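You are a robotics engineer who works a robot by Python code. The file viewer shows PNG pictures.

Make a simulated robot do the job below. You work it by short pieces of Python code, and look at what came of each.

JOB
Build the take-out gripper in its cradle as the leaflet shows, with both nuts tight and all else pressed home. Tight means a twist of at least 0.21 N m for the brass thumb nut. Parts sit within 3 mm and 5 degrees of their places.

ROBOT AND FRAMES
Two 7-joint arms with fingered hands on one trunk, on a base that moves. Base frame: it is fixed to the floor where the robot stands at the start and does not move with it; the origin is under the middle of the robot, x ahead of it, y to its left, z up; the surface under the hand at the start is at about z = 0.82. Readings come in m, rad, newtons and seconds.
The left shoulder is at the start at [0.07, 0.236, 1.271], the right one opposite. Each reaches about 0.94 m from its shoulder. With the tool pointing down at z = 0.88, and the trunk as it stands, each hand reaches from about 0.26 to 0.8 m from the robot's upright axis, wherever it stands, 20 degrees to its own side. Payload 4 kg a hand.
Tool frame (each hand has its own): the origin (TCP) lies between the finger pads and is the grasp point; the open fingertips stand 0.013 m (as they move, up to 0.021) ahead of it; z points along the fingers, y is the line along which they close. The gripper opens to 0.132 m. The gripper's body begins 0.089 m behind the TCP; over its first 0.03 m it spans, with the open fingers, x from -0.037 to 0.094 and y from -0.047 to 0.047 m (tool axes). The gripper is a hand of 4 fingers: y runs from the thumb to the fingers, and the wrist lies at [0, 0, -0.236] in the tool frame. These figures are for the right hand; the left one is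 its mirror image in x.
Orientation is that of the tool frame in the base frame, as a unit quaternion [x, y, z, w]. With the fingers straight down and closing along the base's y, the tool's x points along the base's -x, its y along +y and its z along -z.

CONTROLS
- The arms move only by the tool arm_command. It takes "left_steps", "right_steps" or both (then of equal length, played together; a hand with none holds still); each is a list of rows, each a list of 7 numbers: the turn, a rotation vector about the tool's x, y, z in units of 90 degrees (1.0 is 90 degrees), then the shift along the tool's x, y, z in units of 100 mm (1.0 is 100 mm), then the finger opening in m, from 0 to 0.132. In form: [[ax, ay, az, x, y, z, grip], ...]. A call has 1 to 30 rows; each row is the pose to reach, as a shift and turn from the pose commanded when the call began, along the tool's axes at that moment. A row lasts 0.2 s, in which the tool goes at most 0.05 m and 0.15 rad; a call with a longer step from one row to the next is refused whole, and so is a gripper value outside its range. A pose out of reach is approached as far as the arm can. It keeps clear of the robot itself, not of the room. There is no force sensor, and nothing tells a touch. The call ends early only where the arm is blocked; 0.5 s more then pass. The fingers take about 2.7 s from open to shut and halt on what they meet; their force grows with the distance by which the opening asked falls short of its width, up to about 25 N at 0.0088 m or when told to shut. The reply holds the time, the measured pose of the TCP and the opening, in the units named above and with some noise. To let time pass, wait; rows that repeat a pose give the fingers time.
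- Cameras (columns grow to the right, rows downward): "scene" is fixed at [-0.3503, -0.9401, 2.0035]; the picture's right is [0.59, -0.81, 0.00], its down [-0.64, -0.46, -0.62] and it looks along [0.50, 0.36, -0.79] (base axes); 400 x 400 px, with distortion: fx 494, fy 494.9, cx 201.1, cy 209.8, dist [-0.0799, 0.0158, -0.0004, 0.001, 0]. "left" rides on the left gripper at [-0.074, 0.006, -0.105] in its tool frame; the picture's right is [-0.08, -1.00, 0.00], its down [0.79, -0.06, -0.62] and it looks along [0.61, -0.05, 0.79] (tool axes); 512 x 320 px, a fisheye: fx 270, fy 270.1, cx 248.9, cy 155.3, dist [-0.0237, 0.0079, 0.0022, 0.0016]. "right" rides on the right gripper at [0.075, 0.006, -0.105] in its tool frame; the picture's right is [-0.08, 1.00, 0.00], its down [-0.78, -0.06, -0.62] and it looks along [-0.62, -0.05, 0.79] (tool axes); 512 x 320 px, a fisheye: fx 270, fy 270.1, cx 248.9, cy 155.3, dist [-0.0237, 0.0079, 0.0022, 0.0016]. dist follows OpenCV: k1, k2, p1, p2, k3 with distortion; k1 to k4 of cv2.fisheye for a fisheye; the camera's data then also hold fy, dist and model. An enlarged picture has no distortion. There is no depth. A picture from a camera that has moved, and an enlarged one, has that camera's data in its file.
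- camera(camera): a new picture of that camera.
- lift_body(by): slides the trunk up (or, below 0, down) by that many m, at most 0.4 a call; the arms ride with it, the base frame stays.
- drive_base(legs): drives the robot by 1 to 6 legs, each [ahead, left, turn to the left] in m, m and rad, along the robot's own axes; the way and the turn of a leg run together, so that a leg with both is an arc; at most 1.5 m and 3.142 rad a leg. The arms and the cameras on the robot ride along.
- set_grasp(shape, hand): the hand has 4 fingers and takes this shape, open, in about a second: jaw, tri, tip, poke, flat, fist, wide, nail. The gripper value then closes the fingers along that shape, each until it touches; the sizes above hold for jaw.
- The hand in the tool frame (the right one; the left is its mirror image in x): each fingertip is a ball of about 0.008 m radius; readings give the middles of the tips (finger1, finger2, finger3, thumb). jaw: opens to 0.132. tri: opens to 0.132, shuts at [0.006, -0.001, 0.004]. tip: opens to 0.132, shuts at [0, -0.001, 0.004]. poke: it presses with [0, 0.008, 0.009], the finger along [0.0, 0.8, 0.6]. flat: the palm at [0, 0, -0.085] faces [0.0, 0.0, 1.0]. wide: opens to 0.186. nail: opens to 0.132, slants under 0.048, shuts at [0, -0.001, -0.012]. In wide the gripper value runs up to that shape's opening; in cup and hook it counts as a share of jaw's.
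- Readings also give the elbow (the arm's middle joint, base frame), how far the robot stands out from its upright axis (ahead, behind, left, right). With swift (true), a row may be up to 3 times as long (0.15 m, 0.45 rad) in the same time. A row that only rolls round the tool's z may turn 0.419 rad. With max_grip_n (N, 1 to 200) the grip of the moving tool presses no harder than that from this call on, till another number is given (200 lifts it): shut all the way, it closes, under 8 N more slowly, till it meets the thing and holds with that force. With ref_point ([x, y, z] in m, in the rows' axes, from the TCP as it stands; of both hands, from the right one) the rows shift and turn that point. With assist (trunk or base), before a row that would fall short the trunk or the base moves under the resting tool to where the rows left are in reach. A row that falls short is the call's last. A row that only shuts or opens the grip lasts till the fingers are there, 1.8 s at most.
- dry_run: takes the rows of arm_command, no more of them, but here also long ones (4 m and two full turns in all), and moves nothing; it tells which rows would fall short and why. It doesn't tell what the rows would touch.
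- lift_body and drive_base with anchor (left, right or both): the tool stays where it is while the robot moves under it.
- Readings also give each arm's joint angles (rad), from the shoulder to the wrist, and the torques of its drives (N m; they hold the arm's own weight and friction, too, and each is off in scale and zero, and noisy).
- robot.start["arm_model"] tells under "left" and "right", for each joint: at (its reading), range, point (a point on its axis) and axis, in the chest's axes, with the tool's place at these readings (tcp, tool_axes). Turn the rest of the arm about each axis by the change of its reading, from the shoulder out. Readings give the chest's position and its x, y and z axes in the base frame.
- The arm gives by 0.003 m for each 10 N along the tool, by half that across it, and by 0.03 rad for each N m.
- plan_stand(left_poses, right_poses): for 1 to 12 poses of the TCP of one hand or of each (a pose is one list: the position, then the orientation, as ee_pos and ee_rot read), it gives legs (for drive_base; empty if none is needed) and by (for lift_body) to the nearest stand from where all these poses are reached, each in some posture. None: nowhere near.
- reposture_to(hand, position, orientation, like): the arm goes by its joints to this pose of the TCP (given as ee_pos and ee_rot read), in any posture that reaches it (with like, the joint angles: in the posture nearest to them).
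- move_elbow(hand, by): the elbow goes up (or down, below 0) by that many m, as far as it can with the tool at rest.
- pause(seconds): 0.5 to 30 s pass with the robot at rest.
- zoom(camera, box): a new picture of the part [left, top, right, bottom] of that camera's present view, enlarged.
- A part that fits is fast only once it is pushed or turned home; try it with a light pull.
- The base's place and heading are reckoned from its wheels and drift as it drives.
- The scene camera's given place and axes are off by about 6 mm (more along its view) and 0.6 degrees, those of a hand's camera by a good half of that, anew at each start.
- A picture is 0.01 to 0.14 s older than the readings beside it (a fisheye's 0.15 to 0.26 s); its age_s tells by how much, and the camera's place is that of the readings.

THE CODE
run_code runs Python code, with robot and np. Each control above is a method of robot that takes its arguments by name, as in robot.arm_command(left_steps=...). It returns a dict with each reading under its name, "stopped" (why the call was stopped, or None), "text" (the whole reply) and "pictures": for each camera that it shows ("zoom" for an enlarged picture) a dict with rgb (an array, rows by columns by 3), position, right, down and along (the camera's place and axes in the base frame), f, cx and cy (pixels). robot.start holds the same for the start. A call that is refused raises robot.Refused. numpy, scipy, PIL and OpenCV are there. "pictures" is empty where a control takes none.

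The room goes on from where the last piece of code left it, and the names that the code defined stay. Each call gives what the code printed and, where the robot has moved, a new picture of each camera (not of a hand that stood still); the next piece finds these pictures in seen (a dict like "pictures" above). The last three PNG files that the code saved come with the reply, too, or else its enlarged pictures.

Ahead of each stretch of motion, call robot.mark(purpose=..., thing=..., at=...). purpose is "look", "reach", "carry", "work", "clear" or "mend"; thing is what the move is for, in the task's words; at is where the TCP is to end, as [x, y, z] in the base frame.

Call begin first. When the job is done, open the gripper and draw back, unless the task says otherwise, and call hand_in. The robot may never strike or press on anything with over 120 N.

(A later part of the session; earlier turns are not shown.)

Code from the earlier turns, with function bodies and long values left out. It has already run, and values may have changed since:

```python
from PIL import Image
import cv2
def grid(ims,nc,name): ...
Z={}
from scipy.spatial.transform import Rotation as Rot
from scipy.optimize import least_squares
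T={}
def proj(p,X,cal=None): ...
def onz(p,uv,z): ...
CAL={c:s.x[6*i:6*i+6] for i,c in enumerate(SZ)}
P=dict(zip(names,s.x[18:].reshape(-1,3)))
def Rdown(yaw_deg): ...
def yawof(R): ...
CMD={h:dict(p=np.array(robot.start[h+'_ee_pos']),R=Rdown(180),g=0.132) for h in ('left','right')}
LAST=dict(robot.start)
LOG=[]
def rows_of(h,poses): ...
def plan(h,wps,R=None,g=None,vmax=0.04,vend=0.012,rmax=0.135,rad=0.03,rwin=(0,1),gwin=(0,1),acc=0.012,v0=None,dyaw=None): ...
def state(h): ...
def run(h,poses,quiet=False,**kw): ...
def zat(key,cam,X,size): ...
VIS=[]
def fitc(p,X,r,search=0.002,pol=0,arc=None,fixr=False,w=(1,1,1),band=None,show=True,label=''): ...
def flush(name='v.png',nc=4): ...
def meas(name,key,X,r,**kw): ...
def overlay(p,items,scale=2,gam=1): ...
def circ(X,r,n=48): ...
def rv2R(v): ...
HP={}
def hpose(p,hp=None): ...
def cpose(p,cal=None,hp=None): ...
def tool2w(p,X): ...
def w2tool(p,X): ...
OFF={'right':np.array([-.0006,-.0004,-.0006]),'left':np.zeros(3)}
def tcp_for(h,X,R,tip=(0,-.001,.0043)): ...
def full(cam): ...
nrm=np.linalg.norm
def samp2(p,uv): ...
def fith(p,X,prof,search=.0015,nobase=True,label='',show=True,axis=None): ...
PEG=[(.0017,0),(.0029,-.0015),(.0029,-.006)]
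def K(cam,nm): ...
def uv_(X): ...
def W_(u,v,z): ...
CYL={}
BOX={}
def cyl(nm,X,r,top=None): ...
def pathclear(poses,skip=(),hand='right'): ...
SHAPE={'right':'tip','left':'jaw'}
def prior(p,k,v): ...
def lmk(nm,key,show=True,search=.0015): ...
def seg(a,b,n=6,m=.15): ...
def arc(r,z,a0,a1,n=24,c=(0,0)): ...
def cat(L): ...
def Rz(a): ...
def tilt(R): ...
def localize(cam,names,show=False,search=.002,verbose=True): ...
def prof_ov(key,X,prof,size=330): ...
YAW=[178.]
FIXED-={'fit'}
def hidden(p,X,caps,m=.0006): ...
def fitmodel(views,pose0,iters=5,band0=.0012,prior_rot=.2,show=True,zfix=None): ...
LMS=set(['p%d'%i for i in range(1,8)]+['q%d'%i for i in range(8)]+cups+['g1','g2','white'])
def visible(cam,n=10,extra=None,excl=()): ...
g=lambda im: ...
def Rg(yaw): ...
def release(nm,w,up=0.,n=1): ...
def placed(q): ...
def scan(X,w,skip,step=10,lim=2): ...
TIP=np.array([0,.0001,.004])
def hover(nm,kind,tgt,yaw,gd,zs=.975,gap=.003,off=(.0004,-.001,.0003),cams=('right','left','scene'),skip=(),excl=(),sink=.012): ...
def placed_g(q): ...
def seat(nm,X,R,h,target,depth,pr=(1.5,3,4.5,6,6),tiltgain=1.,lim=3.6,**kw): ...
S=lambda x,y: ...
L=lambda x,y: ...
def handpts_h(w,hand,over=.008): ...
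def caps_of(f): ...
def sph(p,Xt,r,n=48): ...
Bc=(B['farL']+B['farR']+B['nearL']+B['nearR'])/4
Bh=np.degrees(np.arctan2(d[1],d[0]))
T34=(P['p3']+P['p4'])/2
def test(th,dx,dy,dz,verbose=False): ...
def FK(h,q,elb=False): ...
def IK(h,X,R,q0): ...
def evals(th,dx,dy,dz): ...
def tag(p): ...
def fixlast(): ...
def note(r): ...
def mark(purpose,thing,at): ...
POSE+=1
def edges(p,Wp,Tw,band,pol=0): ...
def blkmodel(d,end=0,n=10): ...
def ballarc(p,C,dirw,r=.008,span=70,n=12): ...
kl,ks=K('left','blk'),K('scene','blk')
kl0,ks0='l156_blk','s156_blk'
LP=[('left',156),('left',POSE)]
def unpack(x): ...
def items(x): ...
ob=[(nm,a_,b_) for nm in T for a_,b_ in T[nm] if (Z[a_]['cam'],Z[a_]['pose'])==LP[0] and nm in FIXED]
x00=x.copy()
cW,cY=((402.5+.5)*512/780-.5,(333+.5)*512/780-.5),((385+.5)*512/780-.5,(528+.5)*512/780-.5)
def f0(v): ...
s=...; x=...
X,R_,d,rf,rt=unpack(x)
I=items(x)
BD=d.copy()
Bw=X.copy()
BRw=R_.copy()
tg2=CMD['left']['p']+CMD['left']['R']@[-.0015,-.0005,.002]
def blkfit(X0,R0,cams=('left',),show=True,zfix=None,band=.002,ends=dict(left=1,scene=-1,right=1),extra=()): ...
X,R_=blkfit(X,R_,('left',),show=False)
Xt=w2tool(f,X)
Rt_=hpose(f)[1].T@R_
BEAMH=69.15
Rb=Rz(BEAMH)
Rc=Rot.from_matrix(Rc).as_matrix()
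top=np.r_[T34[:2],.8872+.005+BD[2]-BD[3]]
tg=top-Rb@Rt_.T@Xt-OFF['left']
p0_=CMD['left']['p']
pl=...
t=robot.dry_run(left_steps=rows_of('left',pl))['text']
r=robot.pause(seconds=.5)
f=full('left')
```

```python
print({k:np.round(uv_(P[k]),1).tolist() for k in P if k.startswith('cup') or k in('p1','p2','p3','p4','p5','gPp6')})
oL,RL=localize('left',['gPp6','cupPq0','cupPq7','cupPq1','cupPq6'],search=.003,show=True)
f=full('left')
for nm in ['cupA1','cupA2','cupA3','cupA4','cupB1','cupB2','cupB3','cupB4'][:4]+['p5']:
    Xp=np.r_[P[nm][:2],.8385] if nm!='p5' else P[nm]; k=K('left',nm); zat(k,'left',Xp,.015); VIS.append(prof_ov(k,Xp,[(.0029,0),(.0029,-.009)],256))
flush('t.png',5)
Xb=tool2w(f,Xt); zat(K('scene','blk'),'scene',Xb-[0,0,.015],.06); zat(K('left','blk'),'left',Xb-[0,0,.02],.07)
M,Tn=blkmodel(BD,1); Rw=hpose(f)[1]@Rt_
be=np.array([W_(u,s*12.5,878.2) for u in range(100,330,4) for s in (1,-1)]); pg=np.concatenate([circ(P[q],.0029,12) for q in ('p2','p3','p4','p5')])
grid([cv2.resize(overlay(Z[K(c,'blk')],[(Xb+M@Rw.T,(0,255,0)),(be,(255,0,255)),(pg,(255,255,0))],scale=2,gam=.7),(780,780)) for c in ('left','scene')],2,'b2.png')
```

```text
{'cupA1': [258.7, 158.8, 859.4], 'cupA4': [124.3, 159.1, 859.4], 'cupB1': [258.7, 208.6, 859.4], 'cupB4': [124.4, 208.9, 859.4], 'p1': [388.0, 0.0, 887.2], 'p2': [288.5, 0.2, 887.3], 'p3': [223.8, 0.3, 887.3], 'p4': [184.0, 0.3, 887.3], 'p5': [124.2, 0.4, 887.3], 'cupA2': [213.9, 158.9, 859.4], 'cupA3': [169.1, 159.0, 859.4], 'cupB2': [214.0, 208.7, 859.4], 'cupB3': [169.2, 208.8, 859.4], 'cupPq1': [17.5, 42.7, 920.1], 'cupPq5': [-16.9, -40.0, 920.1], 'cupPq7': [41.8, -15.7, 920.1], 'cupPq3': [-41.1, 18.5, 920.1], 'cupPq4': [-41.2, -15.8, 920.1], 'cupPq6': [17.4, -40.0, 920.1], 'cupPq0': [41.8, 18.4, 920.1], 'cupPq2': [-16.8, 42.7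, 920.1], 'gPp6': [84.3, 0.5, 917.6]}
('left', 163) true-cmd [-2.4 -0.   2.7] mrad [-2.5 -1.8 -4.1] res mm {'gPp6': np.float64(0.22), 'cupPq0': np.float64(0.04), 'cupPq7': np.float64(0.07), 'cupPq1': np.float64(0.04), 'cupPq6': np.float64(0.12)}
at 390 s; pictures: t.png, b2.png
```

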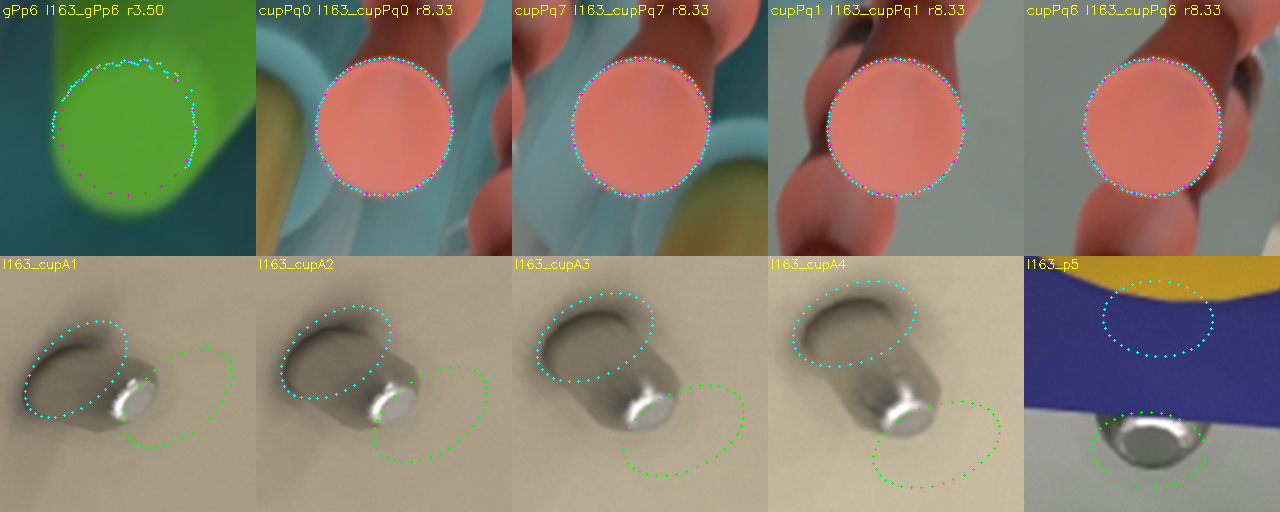

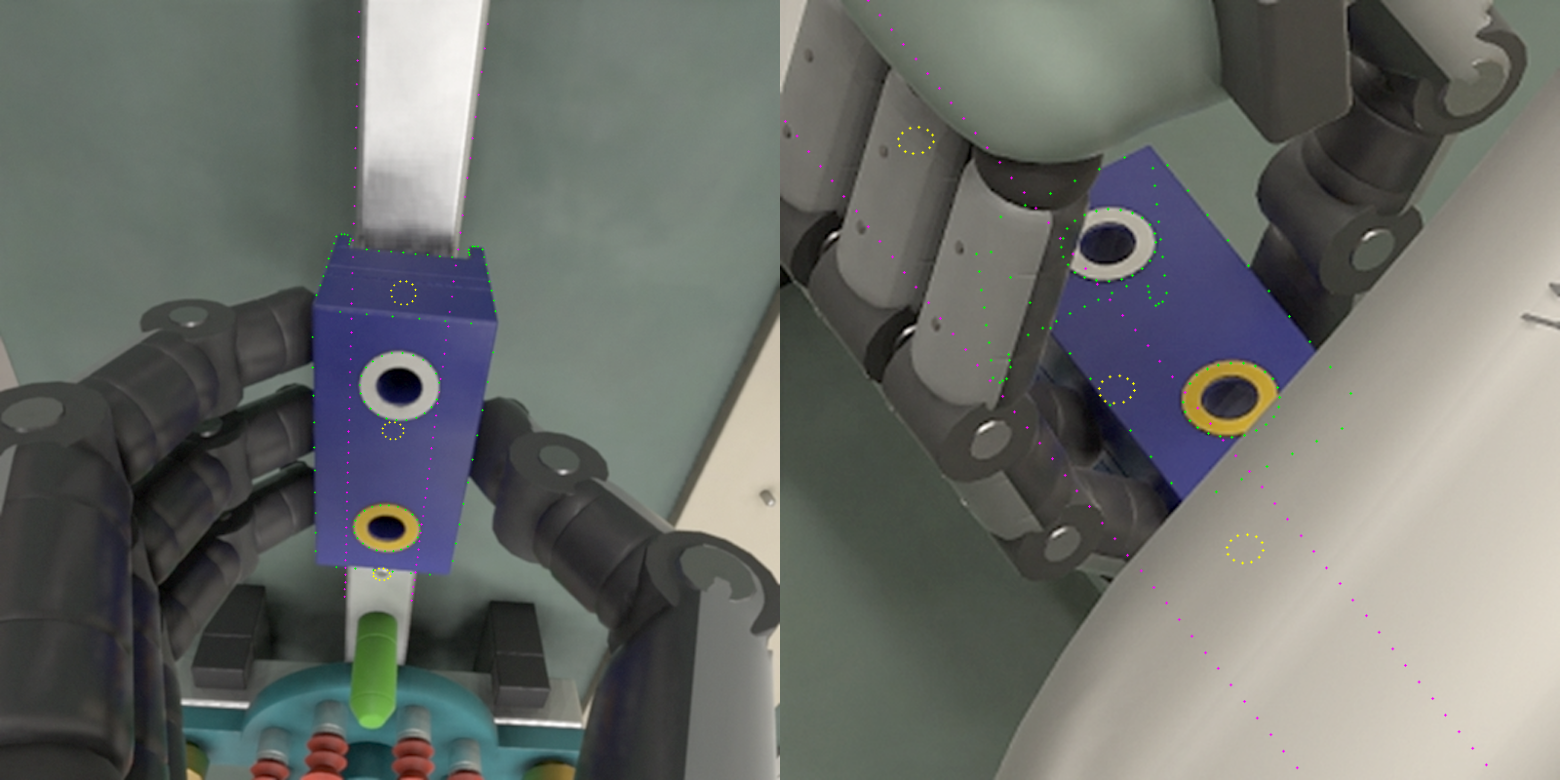

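```python
kl,ks=K('left','blk'),K('scene','blk'); hk=('left',POSE)
ob=[(nm,a_,b_) for nm in T for a_,b_ in T[nm] if (Z[a_]['cam'],Z[a_]['pose'])==hk and nm in FIXED]
def pix_of_profov(key,X,prof,size,q):
    p=Z[key]; pts=np.concatenate([circ(X+[0,0,dz],r,36) for r,dz in prof]); uv=proj(p,pts); c=(uv.min(0)+uv.max(0))/2; k=size/2/(np.ptp(uv,axis=0).max()*.62); return c+(np.array(q)-size/2)/k
pr=[(.0029,0),(.0029,-.009)]
tp=[(nm,K('left',nm),pix_of_profov(K('left',nm),np.r_[P[nm][:2],.8385],pr,256,q)) for nm,q in (('cupA1',(136,144)),('cupA2',(394-256,149)),('cupA3',(653-512,154)),('cupA4',(908-768,162)))]
p5o=pix_of_profov(K('left','p5'),P['p5'],pr,256,(1151-1024,184))
caps=caps_of(Z[kl]); Ml,Tl=blkmodel(BD,1); ok=~hidden(Z[kl],Xb+Ml@Rw.T,caps,.001); Ml,Tl=Ml[ok],Tl[ok]
Ms,Ts=cat([arc(BD[5],0,-150,20,16,(BD[6],0)),arc(BD[5],0,-80,130,18,(-BD[6],0)),seg((.03,-BD[1]/2,0),(-.015,-BD[1]/2,0),8),seg((.008,BD[1]/2,0),(-.022,BD[1]/2,0),8)])
def its(v):
    HP[hk]=v[:6]; X=Xb+v[9:12]; R=rv2R(v[6:9])@Rw; hw=v[13]*1000
    bm=cat([seg(W_(250,.25+s*hw,877.6),W_(272,.25+s*hw,877.6),10,0) for s in (1,-1)]+[seg(W_(92,.45+s*hw,877.6),W_(112,.45+s*hw,877.6),5,0) for s in (1,-1)])
    return [(Z[kl],X+Ml@R.T,Tl@R.T),(Z[ks],X+Ms@R.T,Ts@R.T),(Z[kl],*bm)],X,R
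x=np.r_[HP[hk],np.zeros(6),.8363,.012]
for band in (.0012,.0008,.0005,.0005):
    E=[edges(*i,band) for i in its(x)[0]]
    def f(v):
        I,_,_=its(v); r=[(((proj(p,Wp)-e)*n).sum(1)/sg)[ok] for (p,Wp,Tw),(e,n,ok,sg) in zip(I,E)]
        sg=lambda k,X,s:s*Z[k]['f']/nrm(X-Z[k]['position'])
        r+=[(proj(Z[a_],P[nm])[0]-b_)/sg(a_,P[nm],.00012) for nm,a_,b_ in ob]+[(proj(Z[k],np.r_[P[nm][:2],v[12]])[0]-q)/sg(k,P[nm],.0003) for nm,k,q in tp]+[(proj(Z[K('left','p5')],P['p5'])[0]-p5o)/sg(K('left','p5'),P['p5'],.00015)]
        return np.concatenate(r+[prior(Z[kl],hk,v[:6])/1.5,[(v[13]-.012)/.0003]])
    s=least_squares(f,x,x_scale=1e-3,loss='soft_l1'); x=s.x
I,X,R_=its(x); print('hp',np.round(x[:6]*1000,1),'traypeg z',x[12],'half beam',x[13],'res',np.round(s.fun[-33:-13],1))
print('top',np.round(uv_(X),2),'lean',tilt(R_),'yaw',yawof(R_),'in tool',np.round(w2tool(Z[kl],X)*1000,1))
for q,sx in (('p3',1),('p4',-1)): print(q,'hole-peg (u,v,z)',np.round(uv_(X+R_@[sx*.0199,0,-(BD[2]-BD[3])])-uv_(P[q]),2))
grid([cv2.resize(overlay(Z[k],it_,scale=2,gam=.7),(780,780)) for k,it_ in ((kl,[(I[0][1],(0,255,0)),(I[2][1],(255,0,255))]),(ks,[(I[1][1],(0,255,0))]))],2,'b2.png')
```

```text
hp [ 2.9 -2.9  0.3  0.5 -0.8  2.2] traypeg z 0.8360154566567356 half beam 0.011716526113987425 res [ 0.2 -1.3 -0.5  1.8 -1.1 -0.7  0.3 -0.2  1.2 -0.2  0.2  0.1  0.1 -0.  -0.4  0.1 -0.1 -0.1  0.7  1.9]
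top [202.2   0.1 925.4] lean [-0.8 -0.4] yaw 68.89883773439722 in tool [-0.2 -1.  -7.9]
p3 hole-peg (u,v,z) [-1.4  0.1  7.9]
p4 hole-peg (u,v,z) [-1.4  0.   7.4]
at 390 s; pictures: b2.png
```

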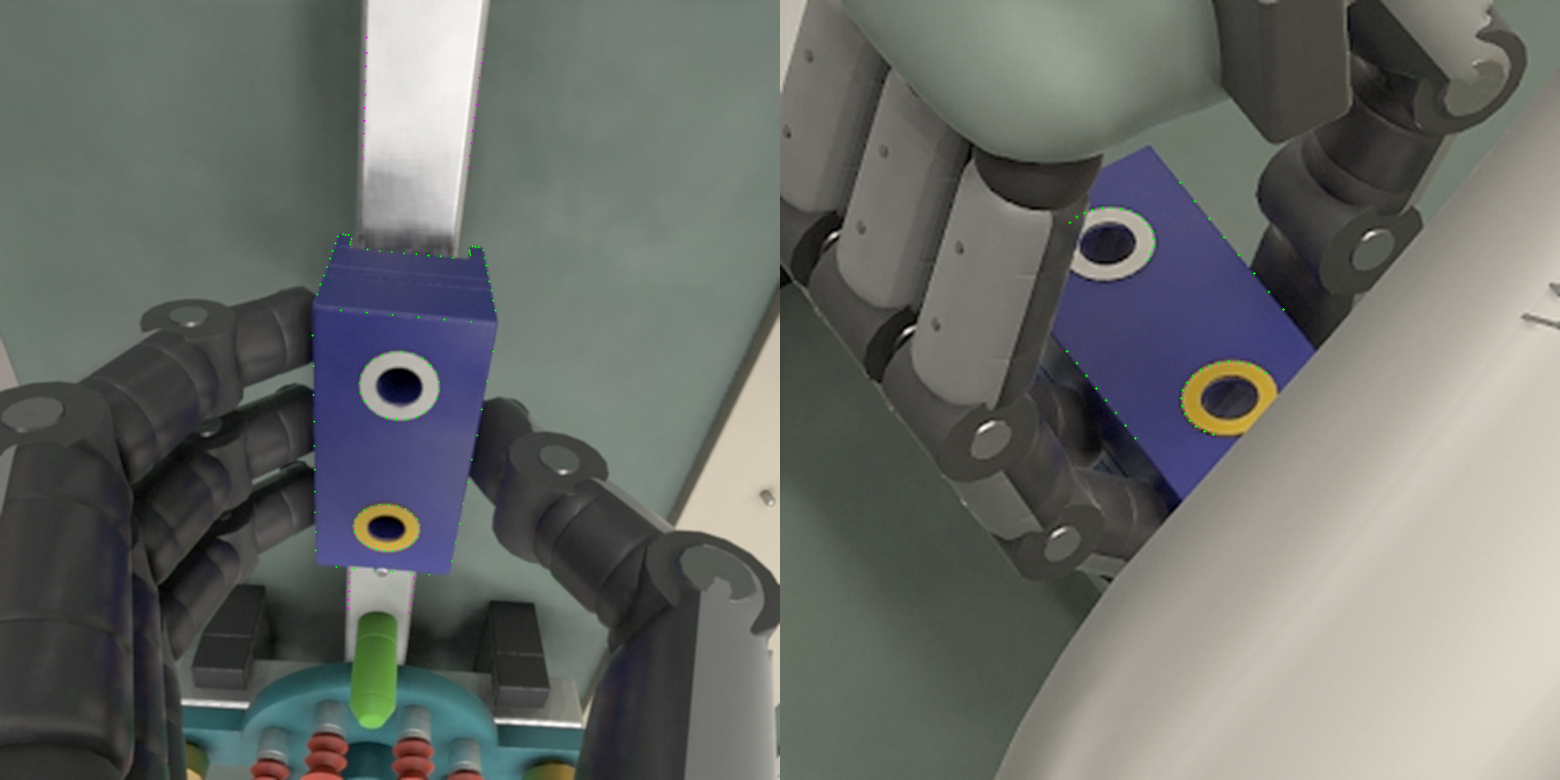

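```python
def feed(h,pic,X,Rp,Xg,Rgoal,dzs,g=None):
    """the part (X,Rp) goes to (Xg,Rgoal) at its present height, then down by dzs mm"""
    dR=Rgoal@Rp.T; o,_=hpose(pic); goal=np.r_[Xg[:2],X[2]]; p1=CMD[h]['p']+(goal+dR@(o-X)-o); R1=dR@CMD[h]['R']
    print('correct',np.round((goal-X)*1000,2),'turn',np.round(np.degrees(Rot.from_matrix(dR).as_rotvec()),1))
    return run(h,[(p1-[0,0,d/1000],R1,CMD[h]['g']) for d in dzs])
def give(h): return (np.array(LAST[h+'_ee_pos'])-CMD[h]['p'])[2]*1000
def pressh(h,nm,ds):
    p0=CMD[h]['p'].copy(); mark('work',nm,p0-[0,0,ds[-1]/1000]); r=run(h,[(p0-[0,0,d/1000],CMD[h]['R'],CMD[h]['g']) for d in ds]); print(r[h+'_fingertips']); return r
g0=give('left'); bot=X+R_@[0,0,-(BD[2]-BD[3])]
r=feed('left',Z[kl],bot,R_,T34,Rz(69.17),[1.5,4.5,7,9,11,13,15,17]); print('give',give('left')-g0)
def blknow(show=True):
    localize('left',['gPp6','cupPq0','cupPq7','cupPq1','cupPq6'],search=.002,verbose=False); f=full('left')
    X,R_=blkfit(tool2w(f,Xt),hpose(f)[1]@Rt_,('left',),show=show); print('top',np.round(uv_(X),2),'lean',tilt(R_),'yaw %.1f'%yawof(R_),'in tool',np.round(w2tool(f,X)*1000,1),'underside over beam %.1f'%((X[2]-BD[2]+BD[3]-.8782)*1000)); return X,R_
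X,R_=blknow(); VIS.append(cv2.resize(zat(K('scene','blk'),'scene',X-[0,0,.015],.06),(400,400))); flush('t.png')
```

```text
correct [0.41 1.27 0.  ] turn [-0.4  0.8  0.3]
t=391.4 left pos [ 0.337  -0.2959  0.8972] meas-cmd mm [-2.   1.4  0.2] rot err deg [-0.05 -0.11  0.02] yaw -110.9 w 0.0283
   q [1.44, 0.005, -1.974, 1.656, -1.159, -0.14, 0.311] tau [19.37, -0.55, 9.26, 1.44, -0.16, -0.27, 0.11]
give -1.1169262490150489
top [204.3  -0.4 905.4] lean [0.2 0.2] yaw 69.2 in tool [-0.1 -0.9 -7.9] underside over beam -3.2
at 391 s; pictures: scene, left, t.png
```

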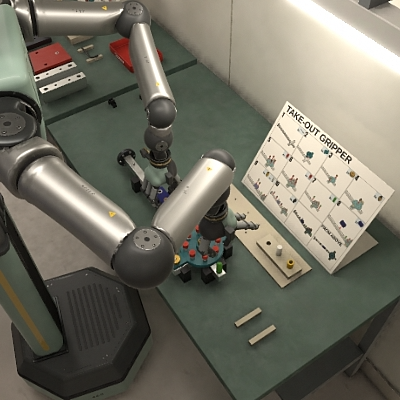

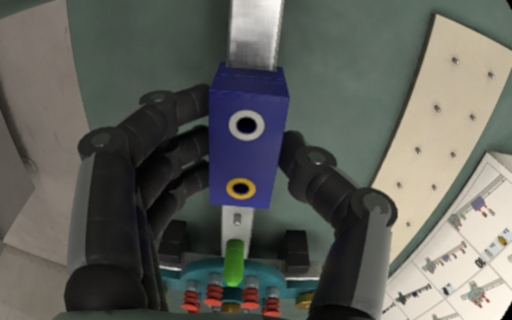

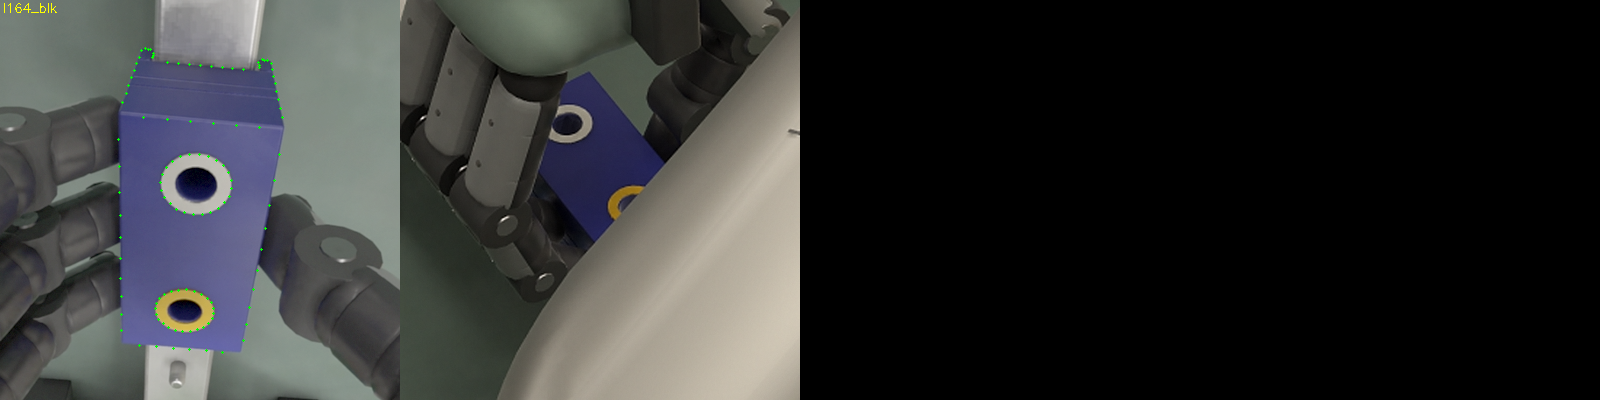

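```python
ks=K('scene','blk')
def ringz(ks,sx,a0,a1,z0=.909):
    p=Z[ks]; C=np.r_[T34[:2],z0]+Rz(69.17)@[sx*BD[6],0,0]; M,Tn=arc(BD[5],0,a0,a1,24); v=np.zeros(2)
    W=lambda v:C+[0,0,v[0]]+Rz(69.17)@[0,v[1],0]+M@Rz(69.17).T
    for band in (.003,.0015,.0007):
        e,n,ok,sg=edges(p,W(v),Tn@Rz(69.17).T,band); v=least_squares(lambda v:(((proj(p,W(v))-e)*n).sum(1)/sg)[ok],v,x_scale=1e-3,loss='cauchy').x
    VIS.append(cv2.resize(overlay(p,[(W(v),(0,255,0))],2),(520,520))); return (z0+v[0])*1000,v[1]*1000
print('scene: white ring z, side',ringz(ks,1,-170,10))
oL,RL=localize('left',['p5','gPp6','cupPq0','cupPq7','cupPq1','cupPq6'],search=.002); print(HP['left',POSE]*1000)
f=full('left'); VIS.append(prof_ov(K('left','p5'),P['p5'],[(.002,0),(.0029,-.009)],520))
a=zat(K('left','end'),'left',W_(237,0,880),.024); VIS.append(cv2.resize(np.clip(255*(a/255.)**.7,0,255).astype(np.uint8),(520,520))); flush('t.png',3)
print(LAST['left_joint torques'],[l['left_joint torques'] for l in LOG[-3:]])
```

```text
scene: white ring z, side (np.float64(909.159127753402), np.float64(-0.024856762756804096))
('left', 164) true-cmd [-3.   0.7  0.7] mrad [-2.1 -0.5 -1.4] res mm {'gPp6': np.float64(0.06), 'cupPq0': np.float64(0.38), 'cupPq7': np.float64(0.33), 'cupPq6': np.float64(0.18)}
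[-1.2686  1.5318 -1.7352 -0.9646 -0.7064  0.5294]
[19.37, -0.55, 9.26, 1.44, -0.16, -0.27, 0.11] [[19.81, 0.03, 10.53, 1.44, 0.39, -0.1, 0.08], [19.21, -0.13, 10.53, 1.56, 0.27, -0.02, 0.09], [19.37, -0.55, 9.26, 1.44, -0.16, -0.27, 0.11]]
at 391 s; pictures: t.png
```

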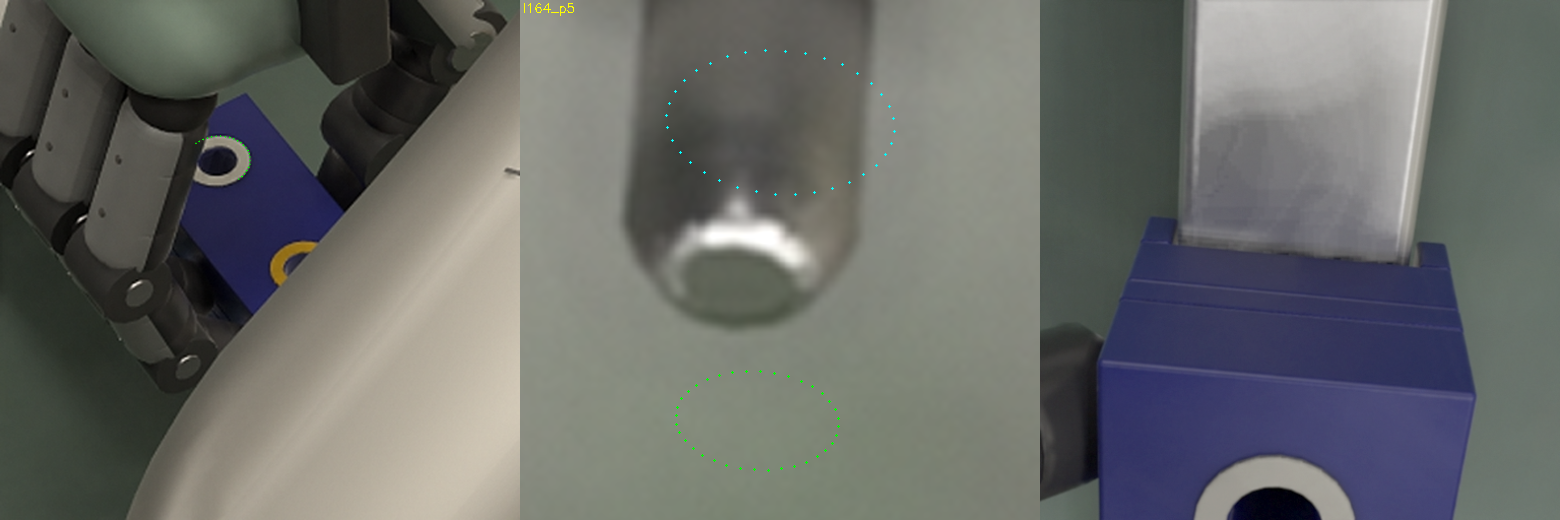

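```python
r=pressh('left','blue block',[2,4,6,8,8]); print('give',give('left'))
ks=K('scene','blk'); zat(ks,'scene',X-[0,0,.015],.06); print('scene: white ring z, side',ringz(ks,1,-170,10))
f=full('left'); X,R_=blkfit(tool2w(f,Xt),hpose(f)[1]@Rt_,('left',),show=False); print('in tool',np.round(w2tool(f,X)*1000,1),tilt(R_))
a=zat(K('left','end'),'left',W_(237,0,880),.024); VIS.append(cv2.resize(np.clip(255*(a/255.)**.7,0,255).astype(np.uint8),(520,520))); flush('t.png',3)
```

```text
t=392.4 left pos [ 0.3371 -0.2977  0.8978] meas-cmd mm [-1.9 -0.4  8.8] rot err deg [-0.14 -0.18  0.02] yaw -110.9 w 0.0284
   q [1.436, 0.003, -1.976, 1.651, -1.155, -0.143, 0.307] tau [14.83, 0.61, 3.51, 0.57, 0.0, -0.46, 0.08]
[[-0.0231, 0.0204, 0.0043], [-0.0003, 0.0203, 0.005], [0.0226, 0.0209, 0.0047], [-0.0002, -0.0238, 0.0029]]
give 8.754742153728845
scene: white ring z, side (np.float64(908.8590860345631), np.float64(0.1668593421616153))
in tool [-0.1 -0.9 -8.7] [-0.3 -0.1]
at 392 s; pictures: scene, t.png
```

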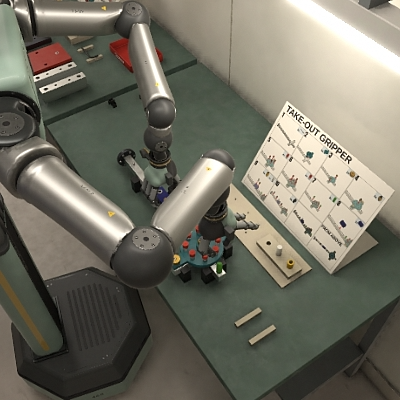

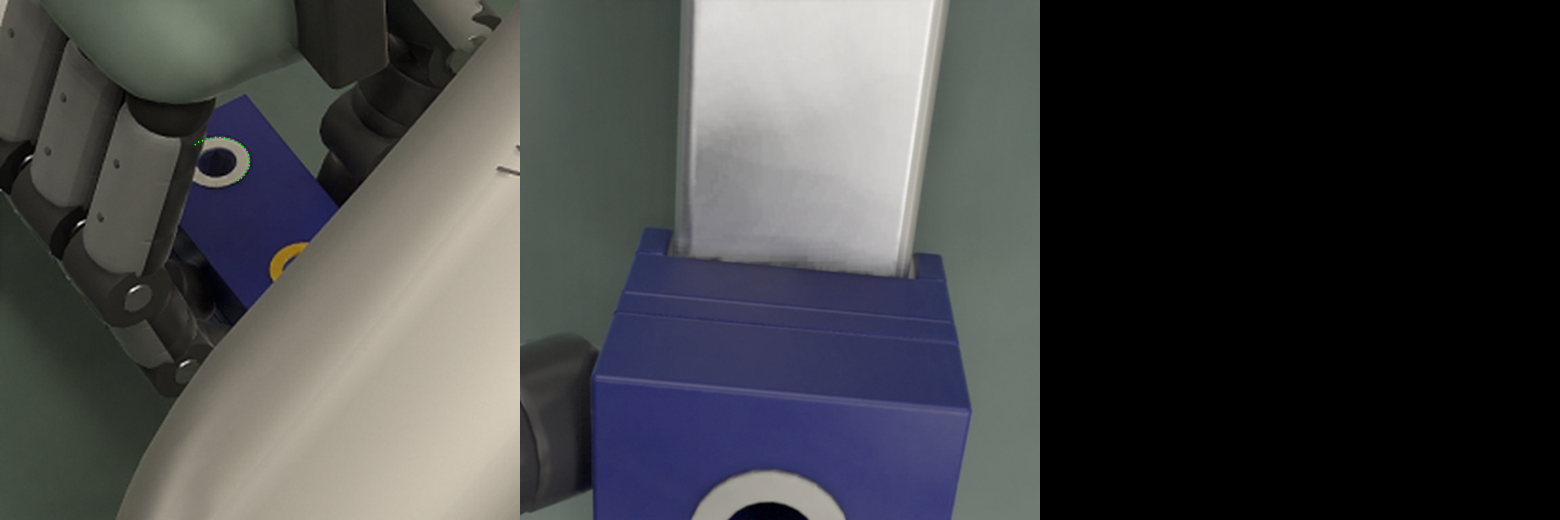

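```python
f=full('left'); kl=K('left','blk'); Xc,Rc_=X.copy(),R_.copy()
# re-pose the hand so that the block lies on the pegs, level, at the scene camera's height
Xs=np.r_[T34[:2],.90886]; dR=Rz(69.17)@Rc_.T; o,Rh=hpose(f); HP['left',POSE]=np.r_[Rot.from_matrix(dR@Rh@f['eeR'].T).as_rotvec(),Xs+dR@(o-Xc)-f['ee']]; print(HP['left',POSE]*1000)
k=K('left','p5'); zat(k,'left',P['p5']-[0,0,.004],.016); k2=K('left','g'); zat(k2,'left',P['gPp6']-[0,0,.02],.03)
be=np.array([W_(u,.3+s*12.5,878.2) for u in range(70,300,2) for s in (1,-1)])
ims=[overlay(Z[k],[(circ(P['p5'],.0018,24),(0,255,0)),(circ(np.r_[P['p5'][:2],.8782],.0029,24),(0,255,255)),(be,(255,0,255))],2),
     overlay(Z[k2],[(circ(P['gPp6'],.0036,24),(0,255,0)),(circ(np.r_[P['gPp6'][:2],.8782],.0078,36),(0,255,255)),(be,(255,0,255))],2),
     overlay(Z[K('left','end')],[(be,(255,0,255))],2,gam=.8)]
grid([cv2.resize(i,(530,530),interpolation=cv2.INTER_AREA) for i in ims],3,'t.png')
```

```text
[-2.4837  5.0006 -1.4866 -0.7387  0.5153  2.3545]
at 392 s; pictures: t.png
```

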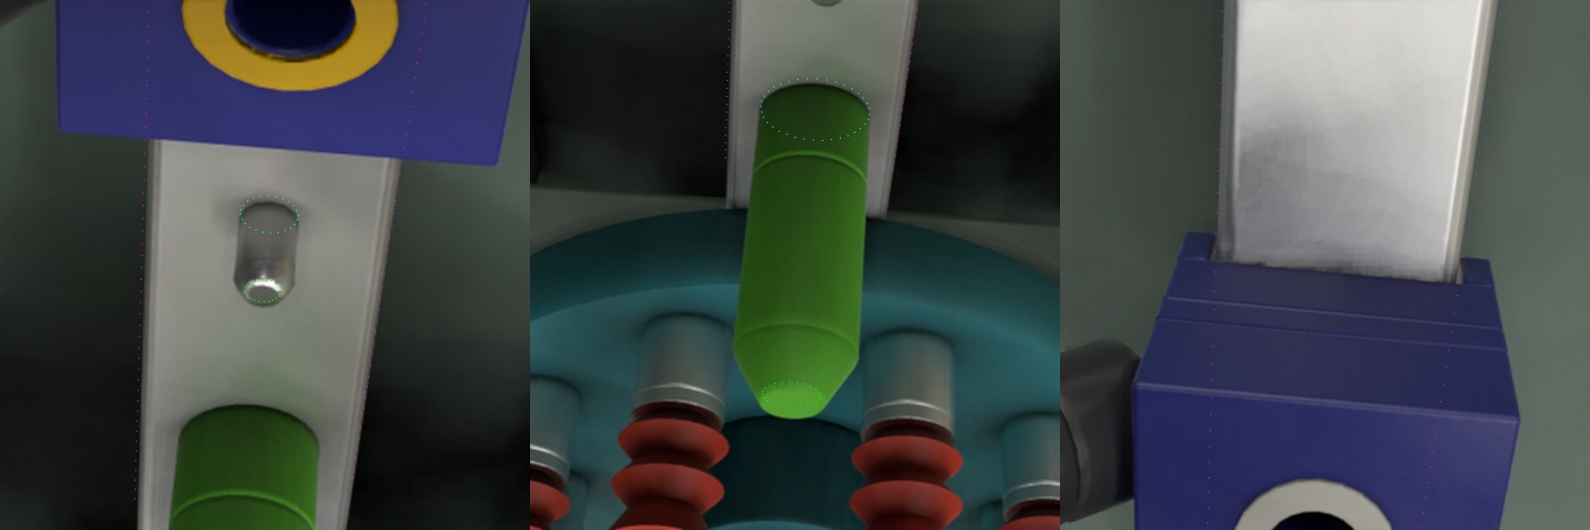

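```python
mark('work','blue block',CMD['left']['p']+[0,0,.0105])
p0_=CMD['left']['p'].copy(); r=run('left',[(p0_+[0,0,d/1000],CMD['left']['R'],0.) for d in (4,8,10.3)]); print('give',give('left'))
ks=K('scene','blk'); zat(ks,'scene',Xs-[0,0,.015],.06); print('scene: white ring z, side',ringz(ks,1,-170,10))
a=zat(K('left','end'),'left',W_(237,0,880),.024); VIS.append(cv2.resize(np.clip(255*(a/255.)**.7,0,255).astype(np.uint8),(520,520))); flush('t.png',3)
```

```text
t=393.2 left pos [ 0.3371 -0.2967  0.8996] meas-cmd mm [-1.9  0.6  0.3] rot err deg [-0.23 -0.24  0.02] yaw -110.9 w 0.0282
   q [1.454, 0.0, -1.984, 1.665, -1.15, -0.133, 0.325] tau [20.58, 0.37, 10.82, 2.02, -0.65, 0.1, 0.1]
give 0.25474215372878195
scene: white ring z, side (np.float64(908.8511599274957), np.float64(0.1575562435989087))
at 393 s; pictures: scene, t.png
```

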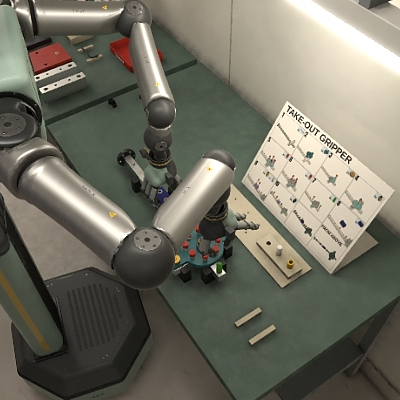

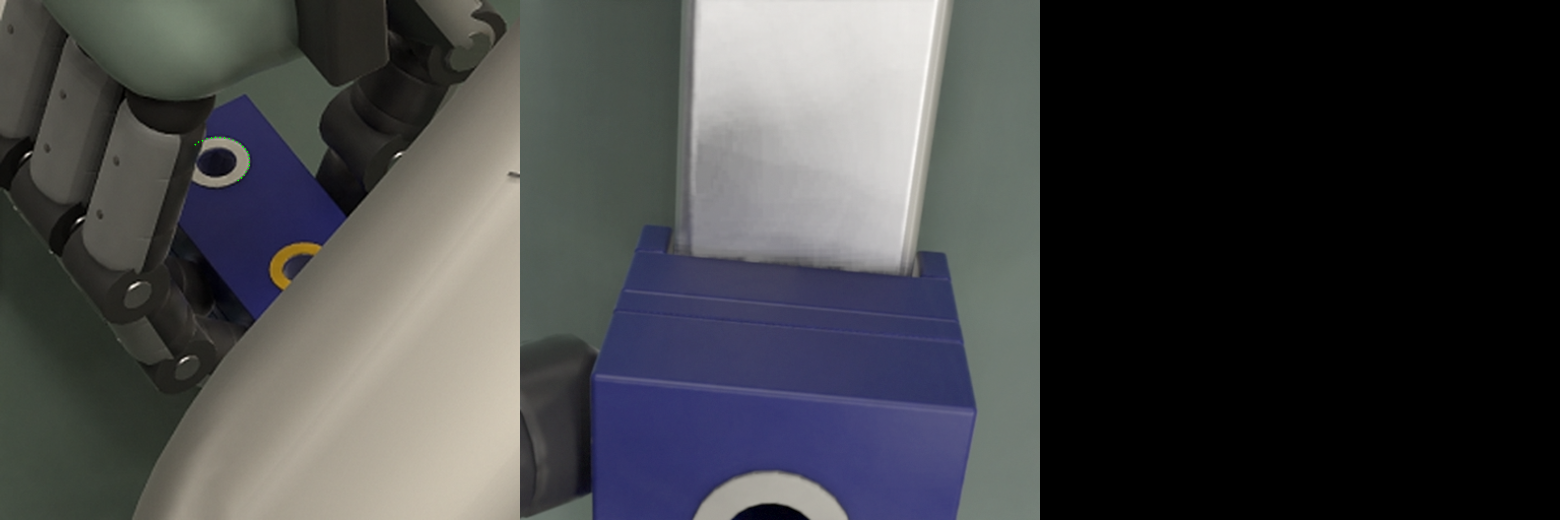

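```python
BOX['block']=(170.5,237.3,-16,16.6,908.9); 
for q in ('p3','p4'): CYL.pop(q,None); LMS.discard(q)
Rb=Rz(69.17); P['portW']=Xs+Rb@[BD[6],0,0]; P['portY']=Xs-Rb@[BD[6],0,0]
p0_=CMD['left']['p'].copy(); R0_=CMD['left']['R'].copy(); tg=W_(470,75,1030)
first=[(p0_-[0,0,.001],R0_,.046)]
sv=CMD['left']; CMD['left']=dict(p=first[0][0],R=R0_,g=.046)
pl=first+plan('left',[p0_+[0,0,.06],W_(300,20,1010),tg],Rdown(246),.075,rwin=(.3,1),gwin=(0.,.8),rad=.05,v0=.005,vend=.01,acc=.009); CMD['left']=sv
t=robot.dry_run(left_steps=rows_of('left',pl))['text']; print(len(pl),t[:300]); assert 'every row is in reach' in t
mark('clear','blue block',tg); r=run('left',pl[:1],quiet=True); print(r['left_fingertips']); assert r['left_gripper_width']>.04
r=run('left',pl[1:]); r=robot.set_grasp(shape='tip',hand='left'); note(r); SHAPE['left']='tip'; CMD['left']['g']=r['left_gripper_width']; print(r['left_gripper_width'],r['left_fingertips'])
f=full('left'); Image.fromarray(cv2.resize(f['rgb'],None,fx=2.5,fy=2.5,interpolation=cv2.INTER_CUBIC)).save('s.png')
grid([cv2.resize(zat(K(c,'blk'),c,Xs-[0,0,.02],.06),(700,700),interpolation=cv2.INTER_CUBIC) for c in ('left','scene')],2,'b2.png')
```

```text
13 every row is in reach
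left fingertips at the last pose, as now bent (base frame): [[0.491, -0.046, 1.026], [0.481, -0.067, 1.026], [0.472, -0.088, 1.026], [0.522, -0.085, 1.028]]
[[-0.0226, 0.0306, 0.0047], [-0.0008, 0.0318, 0.0049], [0.0228, 0.0305, 0.0049], [0.0, -0.0336, 0.0033]]
t=397.4 left pos [ 0.5019 -0.0734  1.0303] meas-cmd mm [-0.5  2.2  0.3] rot err deg [-0.03  0.25 -0.17] yaw -114.2 w 0.0717
   q [1.855, 0.841, -2.056, 2.264, -1.239, -0.024, -0.017] tau [15.57, -1.37, 9.14, 0.62, 0.14, 0.0, 0.04]
0.1316 [[-0.0224, 0.1, -0.0107], [0.0002, 0.0737, 0.0047], [0.0232, 0.0997, -0.0099], [0.0006, -0.0752, 0.0043]]
at 398 s; pictures: scene, left, s.png, b2.png
```

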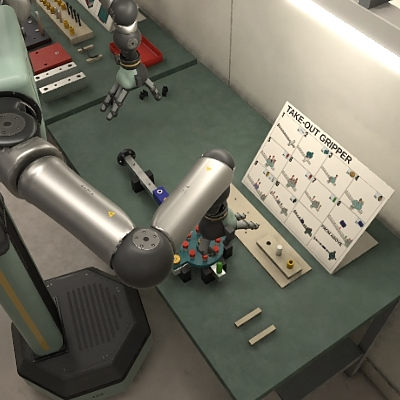

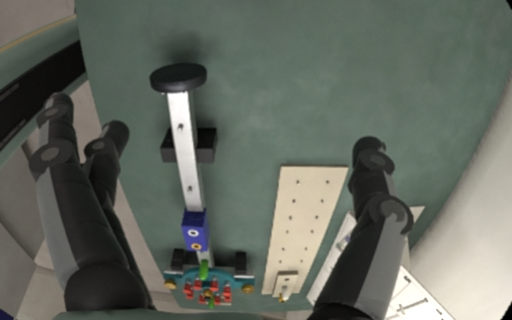

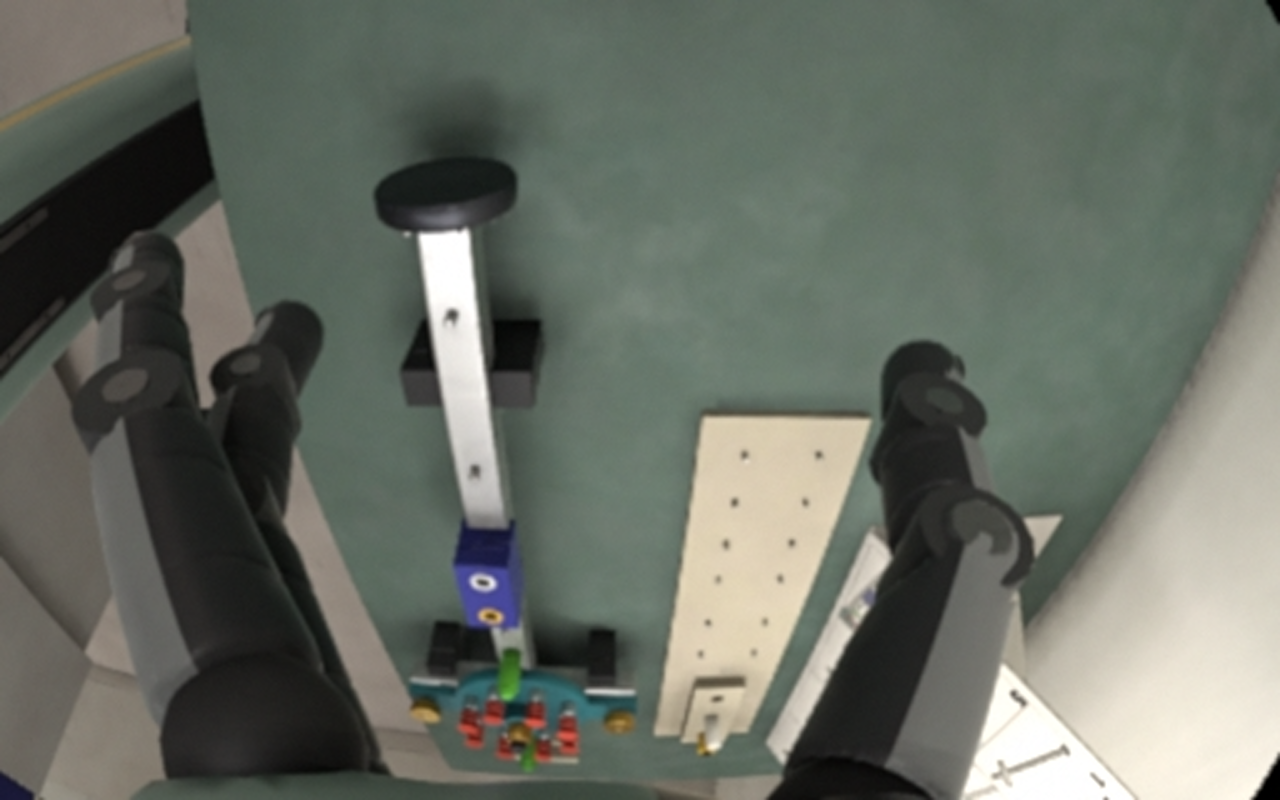

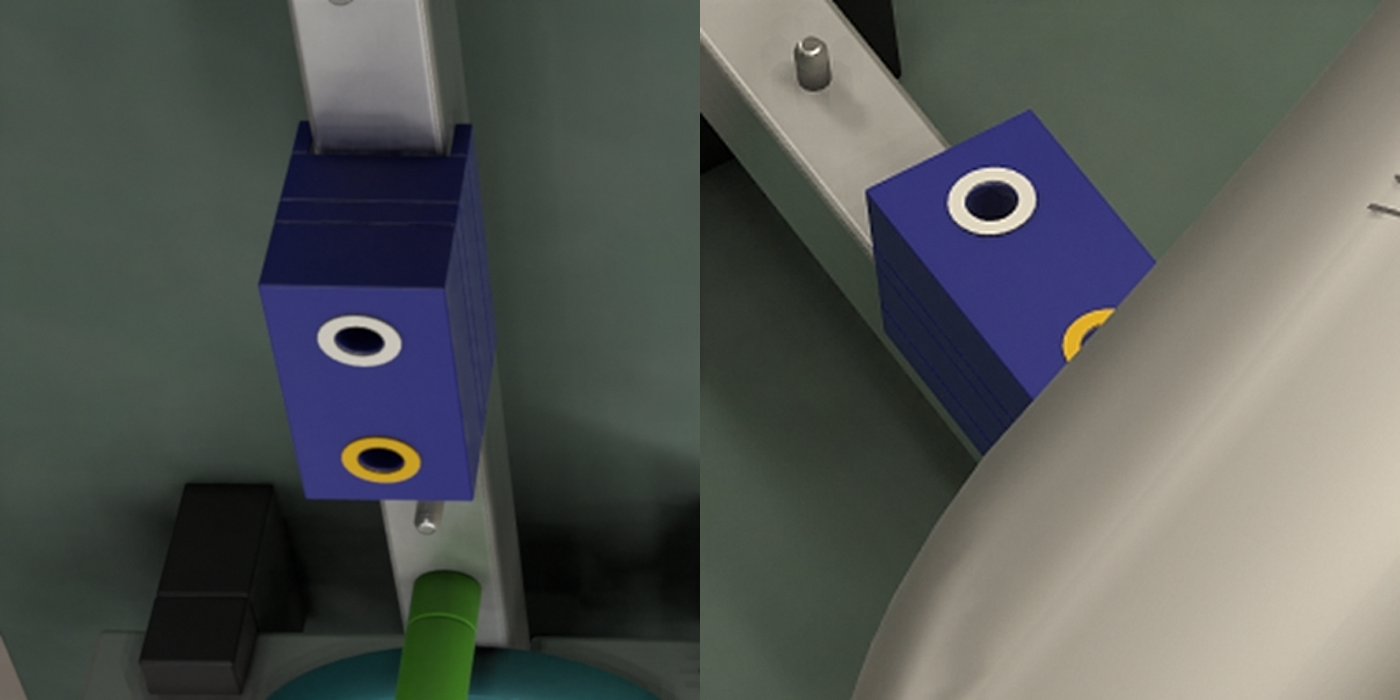

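```python
_lmk0=lmk
def lmk(nm,key,show=True,search=.0015):
    if nm.startswith('port'): meas(nm,key,P[nm],.00748,pol=-1,w=(1,1,0),fixr=True,search=search,show=show)
    else: _lmk0(nm,key,show,search)
oL,RL=localize('left',['p1','p2','gPp6','cupPq0','cupPq7','cupPq1','cupPq6'],search=.003); print(HP['left',POSE]*1000)
for q in ('p1','p2'):
    k=K('scene',q); zat(k,'scene',P[q],.02); uv,_=fith(Z[k],P[q],PEG,show=False); print(q,'scene shift',np.round(uv_(onz(Z[k],uv,P[q][2]))-uv_(P[q]),2))
kl,ks=K('left','blk'),K('scene','blk'); M,Tn=blkmodel(BD,1)
Ms,Ts=cat([arc(BD[5],0,0,345,24,(BD[6],0)),seg((.03,-BD[1]/2,0),(-.005,-BD[1]/2,0),8),seg((.03,BD[1]/2,0),(-.015,BD[1]/2,0),8),seg((BD[0]/2,-.014,0),(BD[0]/2,.014,0),8),seg((.03,BD[1]/2*-1,-BD[2]),(0,-BD[1]/2,-BD[2]),6)])
X,R_=fitmodel([(kl,M,Tn),(ks,Ms,Ts)],(Xs,Rb),band0=.001); print('block',np.round(uv_(X),2),tilt(R_),yawof(R_))
P['portW']=X+R_@[BD[6],0,0]; P['portY']=X-R_@[BD[6],0,0]; FIXED|={'portW','portY'}; LMS|={'portW','portY'}; print(uv_(P['portW']),uv_(P['portY']))
Xh,rh=fitc(Z[kl],P['portW'],.0045,pol=1,search=.0005); print('hole r',rh); Xh,rh=fitc(Z[kl],P['portY'],.0045,pol=1,w=(1,1,0),search=.0005); print('hole r',rh)
for nm in ('white','yel'): VIS.append(cv2.resize(zat(K('scene',nm),'scene',P[nm]-[0,0,.012],.03),(400,400)))
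flush('t.png',3)
print('white'); scan(P['white']-[0,0,.012],.028,('white',),step=15)
print('yel'); scan(P['yel']-[0,0,.012],.032,('yel','white'),step=15)
print('portW'); scan(P['portW']+[0,0,.0235],.028,(),step=15)
cyl('wP',P['portW']+[0,0,.0355],8); print('portY'); scan(P['portY']+[0,0,.0137],.032,(),step=15); CYL.pop('wP')
```

```text
('left', 169) true-cmd [-2.   1.2  0.8] mrad [-1.   3.6 -3.9] res mm {'p1': np.float64(0.07), 'p2': np.float64(0.04), 'gPp6': np.float64(0.27), 'cupPq0': np.float64(0.1), 'cupPq7': np.float64(0.09), 'cupPq1': np.float64(0.06), 'cupPq6': np.float64(0.12)}
[ 0.1067  1.8971 -0.9672 -1.7016 -1.0856 -0.0435]
p1 scene shift [0. 0. 0.]
p2 scene shift [0. 0. 0.]
block [204.    0.3 908.5] [-0.1 -0. ] 69.24078648175038
[222.9   0.3 908.5] [185.1   0.4 908.4]
hole r 0.004411889153050204
hole r 0.004400227965361974
white
0:8.3 15:14.0 30:14.6 45:10.2 60:8.7 75:9.1 90:9.4 105:14.6 120:13.8 135:7.3 150:3.3 165:2.9 180:6.2 195:12.3 210:14.6 225:14.6 240:14.6 255:14.6 270:14.6 285:14.6 300:14.6 315:9.3 330:5.5 345:5.1
yel
0:4.2 15:4.2 30:4.2 45:4.2 60:3.5 75:4.0 90:4.2 105:4.2 120:4.2 135:4.2 150:4.2 165:4.2 180:4.2 195:4.2 210:4.2 225:4.2 240:4.3 255:4.3 270:4.2 285:4.2 300:4.2 315:4.2 330:4.2 345:4.2
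portW
0:14.8 15:14.1 30:13.7 45:14.2 60:14.6 75:14.6 90:14.3 105:13.8 120:13.7 135:13.7 150:13.7 165:13.7 180:13.7 195:13.7 210:13.7 225:14.2 240:14.6 255:14.6 270:14.3 285:13.8 300:14.0 315:14.7 330:15.2 345:15.3
portY
15:3.5 30:4.1 45:5.3 60:6.2 75:6.3 90:5.5 105:4.3 120:4.6 195:4.5 210:4.2 225:5.4 240:6.3 255:6.4 270:5.6 285:4.4 300:3.7
at 398 s; pictures: t.png
```

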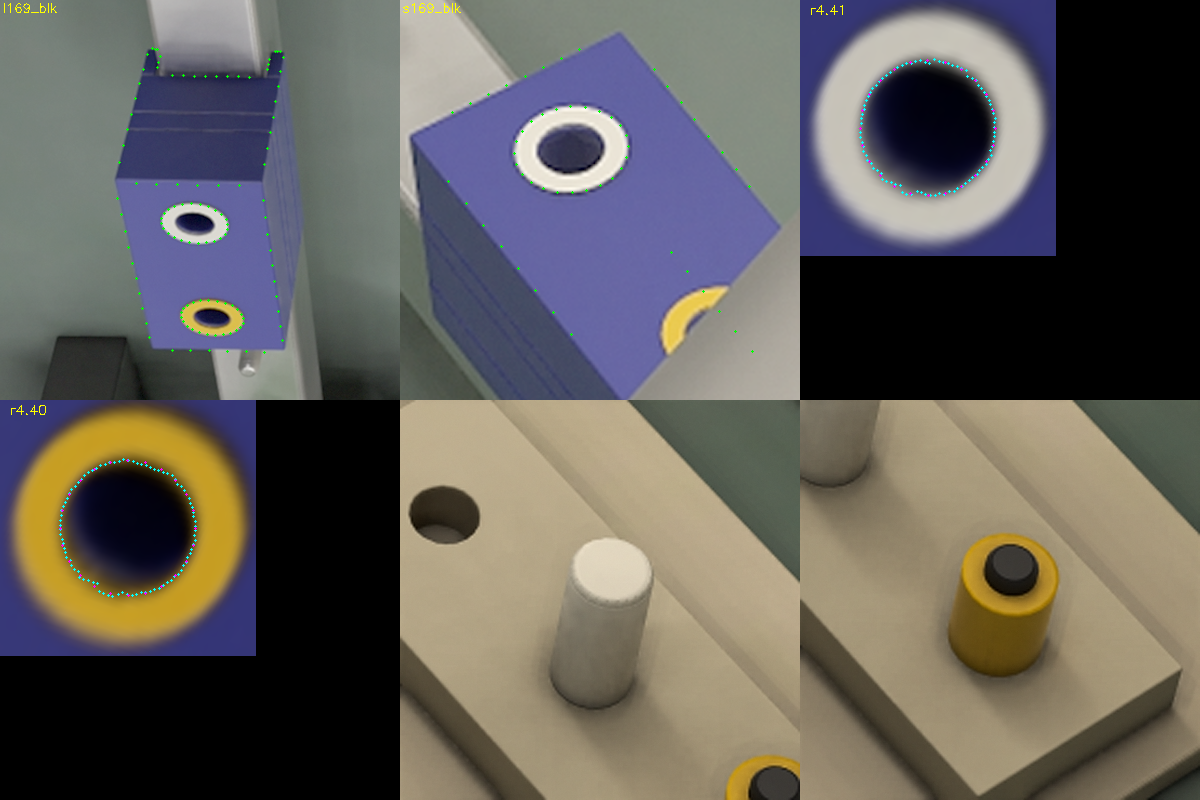

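```python
BOX['block']=(170.5,237.3,-16,16.6,908.5)
OFF['right']=np.array([-.0005,-.0015,.0007]); gd=.016; G=P['white']-[0,0,gd]; R=Rg(105); tg=tcp_for('right',G,R,tip=TIP)
pl=plan('right',[np.r_[tg[:2],.945],tg],R,.028,rwin=(0,.7),rad=.045,vend=.005,v0=.006,vmax=.04,acc=.009)
pathclear([(p+OFF['right'],R__,g) for p,R__,g in pl],('white',))
t=robot.dry_run(right_steps=rows_of('right',pl))['text']; print(len(pl),t[:200]); assert 'every row is in reach' in t
mark('reach','white insert',tg); r=run('right',pl); YAW[0]=105
lms=visible('right'); print(lms); lms=lms if 'white' in lms else lms+['white']
localize('right',lms+['yel'],search=.003,show=True); p=Z[K('right','white')]; print('grip point off centre',np.round((w2tool(p,G)-TIP)*1000,1))
k=K('right','yel2'); zat(k,'right',P['yel']-[0,0,.012],.028); VIS.append(prof_ov(k,P['yel'],[(.0046,0),(.009,-.0037),(.009,-.0257)],400)); flush('t.png')
```

```text
path clearance [(('rack', 10.6), 10), (('leaflet', 17.3), 9), (('leaflet', 24.5), 8)] of 11
11 every row is in reach
right fingertips at the last pose, as now bent (base frame): [[0.482, -0.615, 0.882], [0.414, -0.657, 0.863], [0.496, -0.659, 0.885], [0.37, -0.668, 0.862]]
t=401.8 right pos [ 0.3958 -0.6623  0.8665] meas-cmd mm [-0.3 -3.1  0.2] rot err deg [-0.03 -0.02 -0.2 ] yaw 104.8 w 0.0273
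   q [1.316, 0.529, -1.812, 0.846, -1.091, 0.098, 1.073] tau [21.89, 2.55, 6.41, 0.72, 0.25, -0.15, 0.09]
['white']
('right', 170) true-cmd [-0.6 -1.8  0.5] mrad [-2.   0.6 -4.4] res mm {'white': np.float64(0.14), 'yel': np.float64(0.13)}
grip point off centre [ 0.3  0.2 -0.2]
at 402 s; pictures: scene, right, t.png
```

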